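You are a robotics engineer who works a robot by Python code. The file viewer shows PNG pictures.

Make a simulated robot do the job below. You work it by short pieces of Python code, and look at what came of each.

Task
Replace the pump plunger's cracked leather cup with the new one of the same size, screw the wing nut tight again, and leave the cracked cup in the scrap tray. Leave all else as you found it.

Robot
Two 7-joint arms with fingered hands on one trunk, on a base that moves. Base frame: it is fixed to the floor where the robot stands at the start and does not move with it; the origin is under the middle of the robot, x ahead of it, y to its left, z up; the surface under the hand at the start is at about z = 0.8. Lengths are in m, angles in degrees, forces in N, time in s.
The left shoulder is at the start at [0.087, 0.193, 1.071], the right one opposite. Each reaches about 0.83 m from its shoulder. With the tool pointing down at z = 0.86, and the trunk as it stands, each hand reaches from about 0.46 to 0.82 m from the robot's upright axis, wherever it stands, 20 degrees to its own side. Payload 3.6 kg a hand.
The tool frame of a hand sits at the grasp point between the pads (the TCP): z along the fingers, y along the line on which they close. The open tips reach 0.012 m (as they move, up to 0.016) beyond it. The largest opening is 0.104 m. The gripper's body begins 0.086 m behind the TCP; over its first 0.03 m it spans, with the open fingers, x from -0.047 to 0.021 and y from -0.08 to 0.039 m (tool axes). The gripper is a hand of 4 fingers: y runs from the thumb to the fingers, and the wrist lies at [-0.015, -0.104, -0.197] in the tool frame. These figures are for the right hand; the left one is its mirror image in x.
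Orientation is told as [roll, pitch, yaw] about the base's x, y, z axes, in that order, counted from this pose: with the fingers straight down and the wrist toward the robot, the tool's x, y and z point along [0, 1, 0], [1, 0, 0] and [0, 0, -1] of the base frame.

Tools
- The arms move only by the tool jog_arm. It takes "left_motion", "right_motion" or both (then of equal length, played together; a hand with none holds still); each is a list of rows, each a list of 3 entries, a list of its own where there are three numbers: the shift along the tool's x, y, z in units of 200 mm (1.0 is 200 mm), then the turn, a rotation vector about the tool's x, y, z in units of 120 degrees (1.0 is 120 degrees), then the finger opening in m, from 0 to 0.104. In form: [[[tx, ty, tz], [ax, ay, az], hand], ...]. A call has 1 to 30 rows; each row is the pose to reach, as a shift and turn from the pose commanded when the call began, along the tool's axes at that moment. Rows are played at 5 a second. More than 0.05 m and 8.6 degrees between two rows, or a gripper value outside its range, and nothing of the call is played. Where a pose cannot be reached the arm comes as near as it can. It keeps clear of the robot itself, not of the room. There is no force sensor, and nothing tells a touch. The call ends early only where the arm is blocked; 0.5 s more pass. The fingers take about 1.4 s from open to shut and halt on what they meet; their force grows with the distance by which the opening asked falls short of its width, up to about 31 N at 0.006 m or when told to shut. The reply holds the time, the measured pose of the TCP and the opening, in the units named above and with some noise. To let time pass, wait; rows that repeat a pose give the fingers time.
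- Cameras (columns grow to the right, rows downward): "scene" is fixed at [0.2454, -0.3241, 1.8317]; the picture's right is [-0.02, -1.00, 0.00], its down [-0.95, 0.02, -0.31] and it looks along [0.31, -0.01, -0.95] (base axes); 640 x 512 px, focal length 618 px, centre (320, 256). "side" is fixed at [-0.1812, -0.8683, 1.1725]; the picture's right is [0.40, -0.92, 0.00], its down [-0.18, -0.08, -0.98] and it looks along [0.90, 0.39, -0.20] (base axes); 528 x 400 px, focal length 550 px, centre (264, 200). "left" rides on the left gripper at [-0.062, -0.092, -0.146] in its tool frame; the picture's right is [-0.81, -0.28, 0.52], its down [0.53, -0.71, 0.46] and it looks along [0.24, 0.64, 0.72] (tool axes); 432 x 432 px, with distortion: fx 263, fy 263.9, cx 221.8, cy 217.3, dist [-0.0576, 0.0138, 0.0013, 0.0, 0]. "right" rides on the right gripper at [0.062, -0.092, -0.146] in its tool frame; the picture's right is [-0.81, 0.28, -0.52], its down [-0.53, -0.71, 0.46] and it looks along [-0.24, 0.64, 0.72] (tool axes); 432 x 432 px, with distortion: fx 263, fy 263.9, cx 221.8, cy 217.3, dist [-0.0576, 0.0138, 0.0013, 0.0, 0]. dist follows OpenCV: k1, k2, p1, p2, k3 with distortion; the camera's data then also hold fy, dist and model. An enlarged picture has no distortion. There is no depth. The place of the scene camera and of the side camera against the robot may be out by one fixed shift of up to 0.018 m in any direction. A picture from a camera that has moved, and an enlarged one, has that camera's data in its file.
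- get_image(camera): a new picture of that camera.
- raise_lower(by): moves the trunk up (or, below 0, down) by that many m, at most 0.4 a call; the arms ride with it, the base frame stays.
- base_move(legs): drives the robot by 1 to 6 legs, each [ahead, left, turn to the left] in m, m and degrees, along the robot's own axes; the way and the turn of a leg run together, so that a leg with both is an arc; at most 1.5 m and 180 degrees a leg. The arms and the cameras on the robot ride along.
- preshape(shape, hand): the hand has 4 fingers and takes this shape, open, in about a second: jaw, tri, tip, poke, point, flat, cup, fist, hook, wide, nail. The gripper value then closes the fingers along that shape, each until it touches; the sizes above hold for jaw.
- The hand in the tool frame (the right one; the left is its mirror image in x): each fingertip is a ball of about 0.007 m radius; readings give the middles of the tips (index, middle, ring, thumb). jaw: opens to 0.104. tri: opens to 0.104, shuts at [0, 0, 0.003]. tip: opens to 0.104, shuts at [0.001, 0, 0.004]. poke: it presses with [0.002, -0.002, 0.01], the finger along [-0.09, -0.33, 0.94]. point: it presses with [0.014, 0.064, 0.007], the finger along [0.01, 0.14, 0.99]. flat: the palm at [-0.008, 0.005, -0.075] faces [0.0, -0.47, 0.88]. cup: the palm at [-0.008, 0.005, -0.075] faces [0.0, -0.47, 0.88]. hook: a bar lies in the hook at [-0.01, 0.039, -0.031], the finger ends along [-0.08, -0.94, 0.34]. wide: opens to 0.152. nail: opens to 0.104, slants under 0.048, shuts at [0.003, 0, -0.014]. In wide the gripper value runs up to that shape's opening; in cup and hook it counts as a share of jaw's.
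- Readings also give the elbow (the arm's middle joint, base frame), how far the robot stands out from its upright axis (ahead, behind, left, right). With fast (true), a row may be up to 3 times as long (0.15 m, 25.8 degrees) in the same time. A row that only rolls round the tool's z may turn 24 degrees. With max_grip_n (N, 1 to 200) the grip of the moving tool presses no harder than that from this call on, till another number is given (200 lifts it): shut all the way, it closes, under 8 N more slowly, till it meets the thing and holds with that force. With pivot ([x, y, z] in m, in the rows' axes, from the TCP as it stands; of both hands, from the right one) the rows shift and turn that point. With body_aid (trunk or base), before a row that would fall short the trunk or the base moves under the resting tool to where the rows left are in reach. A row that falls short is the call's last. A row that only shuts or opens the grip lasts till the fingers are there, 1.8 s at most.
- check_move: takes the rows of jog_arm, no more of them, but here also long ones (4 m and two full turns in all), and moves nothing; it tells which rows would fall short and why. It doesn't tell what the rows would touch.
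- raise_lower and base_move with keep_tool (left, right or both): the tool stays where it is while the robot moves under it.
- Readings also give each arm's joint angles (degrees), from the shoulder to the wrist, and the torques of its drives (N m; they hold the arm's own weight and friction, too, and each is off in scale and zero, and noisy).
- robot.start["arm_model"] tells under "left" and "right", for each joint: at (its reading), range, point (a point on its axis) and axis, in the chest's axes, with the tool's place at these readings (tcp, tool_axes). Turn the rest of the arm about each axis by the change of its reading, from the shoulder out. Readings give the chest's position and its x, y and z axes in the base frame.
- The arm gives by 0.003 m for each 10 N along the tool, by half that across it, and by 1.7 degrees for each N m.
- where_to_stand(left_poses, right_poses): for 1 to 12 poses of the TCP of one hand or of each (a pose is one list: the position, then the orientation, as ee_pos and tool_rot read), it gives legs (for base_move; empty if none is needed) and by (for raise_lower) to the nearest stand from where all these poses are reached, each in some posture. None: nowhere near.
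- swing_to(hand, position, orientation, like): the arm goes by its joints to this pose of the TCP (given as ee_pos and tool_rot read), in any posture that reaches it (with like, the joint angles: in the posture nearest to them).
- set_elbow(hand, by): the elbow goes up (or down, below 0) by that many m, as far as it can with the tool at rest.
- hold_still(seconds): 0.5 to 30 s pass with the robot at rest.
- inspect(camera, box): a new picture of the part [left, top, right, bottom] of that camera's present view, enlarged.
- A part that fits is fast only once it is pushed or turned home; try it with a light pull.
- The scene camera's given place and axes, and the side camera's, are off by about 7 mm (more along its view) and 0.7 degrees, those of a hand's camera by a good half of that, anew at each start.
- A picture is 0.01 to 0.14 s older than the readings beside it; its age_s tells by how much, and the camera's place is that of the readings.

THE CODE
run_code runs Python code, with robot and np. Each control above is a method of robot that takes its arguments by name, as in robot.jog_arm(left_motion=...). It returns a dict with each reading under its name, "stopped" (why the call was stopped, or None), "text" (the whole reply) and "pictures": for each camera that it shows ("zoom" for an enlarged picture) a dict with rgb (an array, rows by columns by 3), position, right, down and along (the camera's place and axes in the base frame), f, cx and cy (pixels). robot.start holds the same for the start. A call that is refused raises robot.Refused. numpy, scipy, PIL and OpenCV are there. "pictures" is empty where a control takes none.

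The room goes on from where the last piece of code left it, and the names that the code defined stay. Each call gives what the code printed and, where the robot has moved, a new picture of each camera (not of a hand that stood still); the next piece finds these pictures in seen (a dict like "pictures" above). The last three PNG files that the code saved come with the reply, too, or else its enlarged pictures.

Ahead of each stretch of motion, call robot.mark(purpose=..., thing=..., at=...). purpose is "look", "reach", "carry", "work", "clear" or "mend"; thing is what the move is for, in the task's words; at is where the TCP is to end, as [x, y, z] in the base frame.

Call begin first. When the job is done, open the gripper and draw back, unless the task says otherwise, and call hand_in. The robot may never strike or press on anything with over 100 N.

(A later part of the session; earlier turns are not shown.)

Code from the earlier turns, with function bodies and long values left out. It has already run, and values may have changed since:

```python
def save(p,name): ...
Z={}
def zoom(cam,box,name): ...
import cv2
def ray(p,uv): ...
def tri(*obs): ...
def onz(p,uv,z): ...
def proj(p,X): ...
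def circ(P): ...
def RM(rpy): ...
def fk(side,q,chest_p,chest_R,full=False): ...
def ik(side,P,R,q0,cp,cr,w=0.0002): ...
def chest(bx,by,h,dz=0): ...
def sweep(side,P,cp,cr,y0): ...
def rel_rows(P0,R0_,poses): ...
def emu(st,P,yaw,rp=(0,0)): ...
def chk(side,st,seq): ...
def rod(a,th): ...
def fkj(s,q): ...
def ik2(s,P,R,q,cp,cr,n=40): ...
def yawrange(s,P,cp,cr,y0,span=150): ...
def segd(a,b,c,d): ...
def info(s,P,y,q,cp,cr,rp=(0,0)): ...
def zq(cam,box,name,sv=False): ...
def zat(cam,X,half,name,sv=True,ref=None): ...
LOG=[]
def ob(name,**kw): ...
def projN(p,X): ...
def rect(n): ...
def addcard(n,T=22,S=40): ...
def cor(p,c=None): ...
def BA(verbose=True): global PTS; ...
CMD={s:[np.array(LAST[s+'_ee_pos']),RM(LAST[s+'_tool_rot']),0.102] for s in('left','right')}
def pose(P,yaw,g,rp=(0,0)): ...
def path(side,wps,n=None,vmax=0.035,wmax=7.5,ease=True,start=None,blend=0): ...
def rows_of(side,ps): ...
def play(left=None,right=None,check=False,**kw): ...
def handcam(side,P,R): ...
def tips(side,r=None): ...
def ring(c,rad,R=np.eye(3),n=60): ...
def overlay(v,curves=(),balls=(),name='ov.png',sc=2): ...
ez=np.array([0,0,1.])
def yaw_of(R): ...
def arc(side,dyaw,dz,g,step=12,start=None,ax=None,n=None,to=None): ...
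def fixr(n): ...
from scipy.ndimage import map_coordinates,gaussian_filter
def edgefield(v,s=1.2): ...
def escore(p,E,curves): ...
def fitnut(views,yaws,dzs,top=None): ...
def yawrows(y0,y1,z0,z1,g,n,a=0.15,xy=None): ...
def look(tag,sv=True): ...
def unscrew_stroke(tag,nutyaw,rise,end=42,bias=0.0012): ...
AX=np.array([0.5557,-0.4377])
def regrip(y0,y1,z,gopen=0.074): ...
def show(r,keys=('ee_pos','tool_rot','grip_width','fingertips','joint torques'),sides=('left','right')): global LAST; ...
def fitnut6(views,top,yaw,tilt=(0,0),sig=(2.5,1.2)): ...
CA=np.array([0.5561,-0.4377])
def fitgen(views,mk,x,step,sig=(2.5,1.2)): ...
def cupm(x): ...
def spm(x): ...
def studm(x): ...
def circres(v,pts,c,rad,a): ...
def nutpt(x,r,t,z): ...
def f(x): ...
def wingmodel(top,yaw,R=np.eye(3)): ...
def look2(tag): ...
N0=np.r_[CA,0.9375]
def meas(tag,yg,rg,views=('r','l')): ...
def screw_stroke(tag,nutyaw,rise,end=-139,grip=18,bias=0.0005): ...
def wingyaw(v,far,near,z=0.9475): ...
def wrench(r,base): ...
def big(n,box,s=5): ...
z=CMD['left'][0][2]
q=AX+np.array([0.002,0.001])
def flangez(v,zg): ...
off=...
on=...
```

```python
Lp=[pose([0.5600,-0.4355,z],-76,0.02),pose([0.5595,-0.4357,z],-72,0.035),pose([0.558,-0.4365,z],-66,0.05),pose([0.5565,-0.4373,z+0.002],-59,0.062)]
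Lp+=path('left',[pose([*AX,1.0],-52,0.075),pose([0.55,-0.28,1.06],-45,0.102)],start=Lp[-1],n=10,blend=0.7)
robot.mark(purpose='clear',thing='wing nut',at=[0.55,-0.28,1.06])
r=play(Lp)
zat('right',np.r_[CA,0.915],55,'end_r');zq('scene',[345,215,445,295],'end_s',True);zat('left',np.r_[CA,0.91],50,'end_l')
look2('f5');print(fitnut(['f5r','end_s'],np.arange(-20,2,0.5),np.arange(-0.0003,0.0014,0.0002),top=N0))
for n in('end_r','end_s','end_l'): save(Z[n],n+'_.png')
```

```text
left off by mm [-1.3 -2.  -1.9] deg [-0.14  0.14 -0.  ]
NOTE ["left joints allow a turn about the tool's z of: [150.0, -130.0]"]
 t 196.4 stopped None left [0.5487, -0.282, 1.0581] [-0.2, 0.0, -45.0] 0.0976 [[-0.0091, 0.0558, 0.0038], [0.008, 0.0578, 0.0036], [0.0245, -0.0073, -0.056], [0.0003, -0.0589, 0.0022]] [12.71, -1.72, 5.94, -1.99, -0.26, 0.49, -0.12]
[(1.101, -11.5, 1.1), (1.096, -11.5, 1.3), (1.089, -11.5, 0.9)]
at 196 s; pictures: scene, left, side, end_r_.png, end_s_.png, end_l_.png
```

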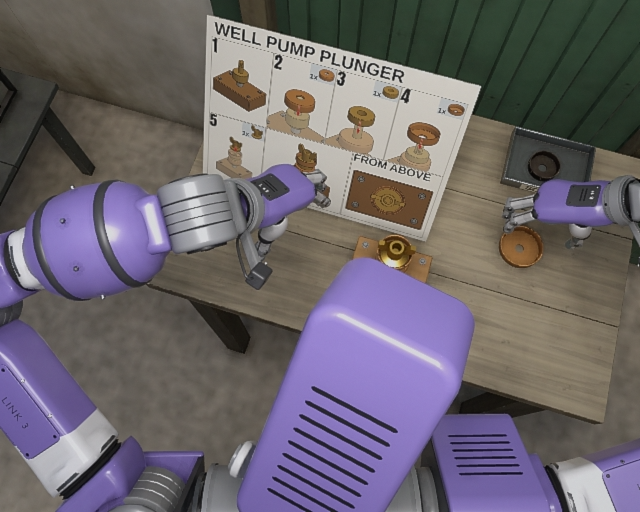

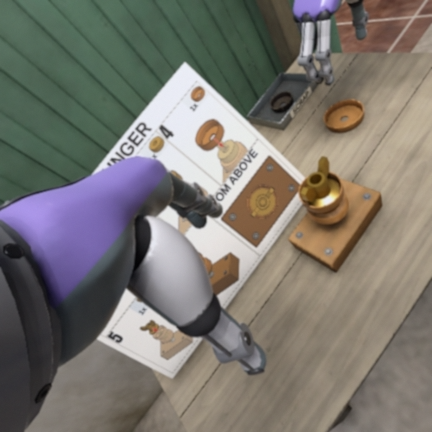

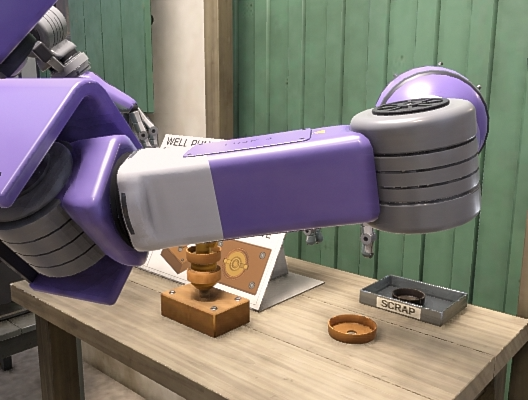

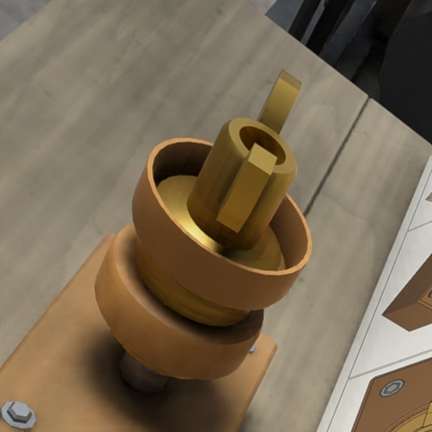

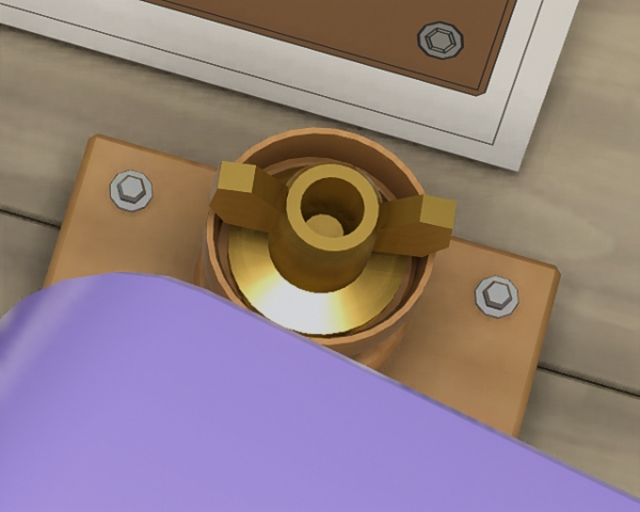

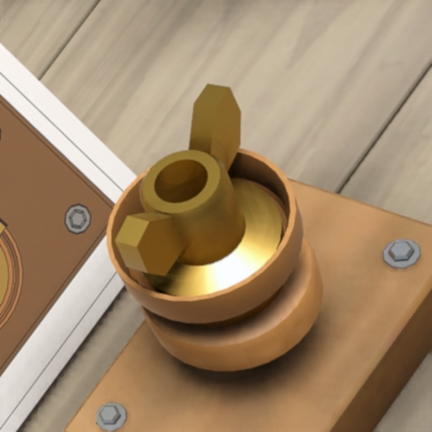

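```python
def shift(a,b,box):
    g=lambda n:cv2.cvtColor(np.asarray(Z[n]['rgb']).astype(np.uint8),cv2.COLOR_RGB2GRAY).astype(np.float32)
    A=g(a)[box[1]:box[3],box[0]:box[2]];B=g(b)[box[1]:box[3],box[0]:box[2]]
    _,W=cv2.findTransformECC(A,B,np.eye(2,3,dtype=np.float32),cv2.MOTION_TRANSLATION);return np.round(W[:,2],2)
print('hub top px',shift('s1_pl','end_s',(298,168,368,245)),'bolt',shift('s1_pl','end_s',(105,165,160,215)),'card',shift('s1_pl','end_s',(410,15,470,70)))
zq('scene',[480,110,620,222],'end_t',True);zq('side',[310,295,395,360],'end_c2',True)
print('tray',shift('s_tray','end_t',(140,60,220,140)),'big cup',shift('d_c2','end_c2',(100,100,430,320)))
```

```text
hub top px [0.04 0.05] bolt [-0.01 -0.03] card [-0.  0.]
tray [-0.  0.] big cup [ 0.52 -0.03]
at 196 s; pictures: end_t.png, end_c2.png
```

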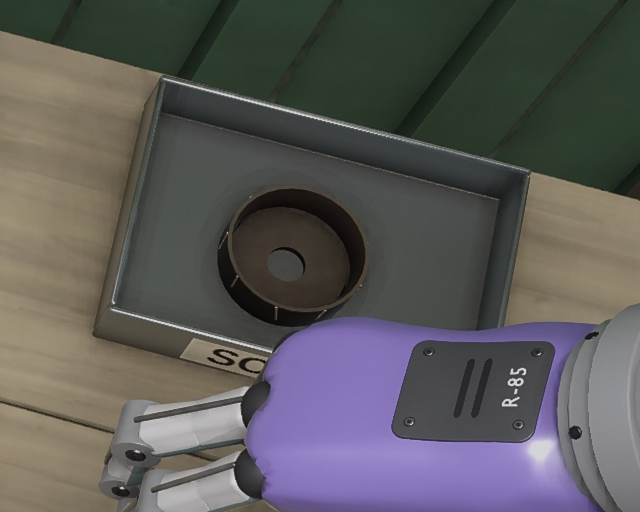

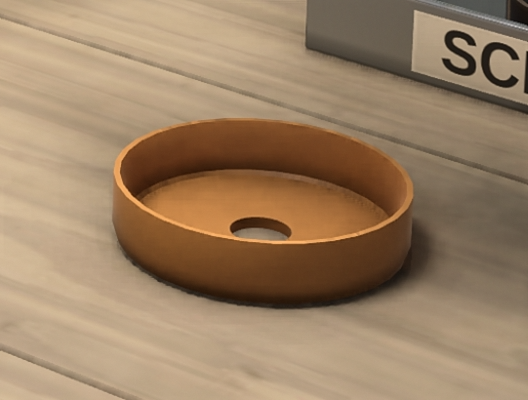

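Request:
hand_in()

```text
Handed in.
```

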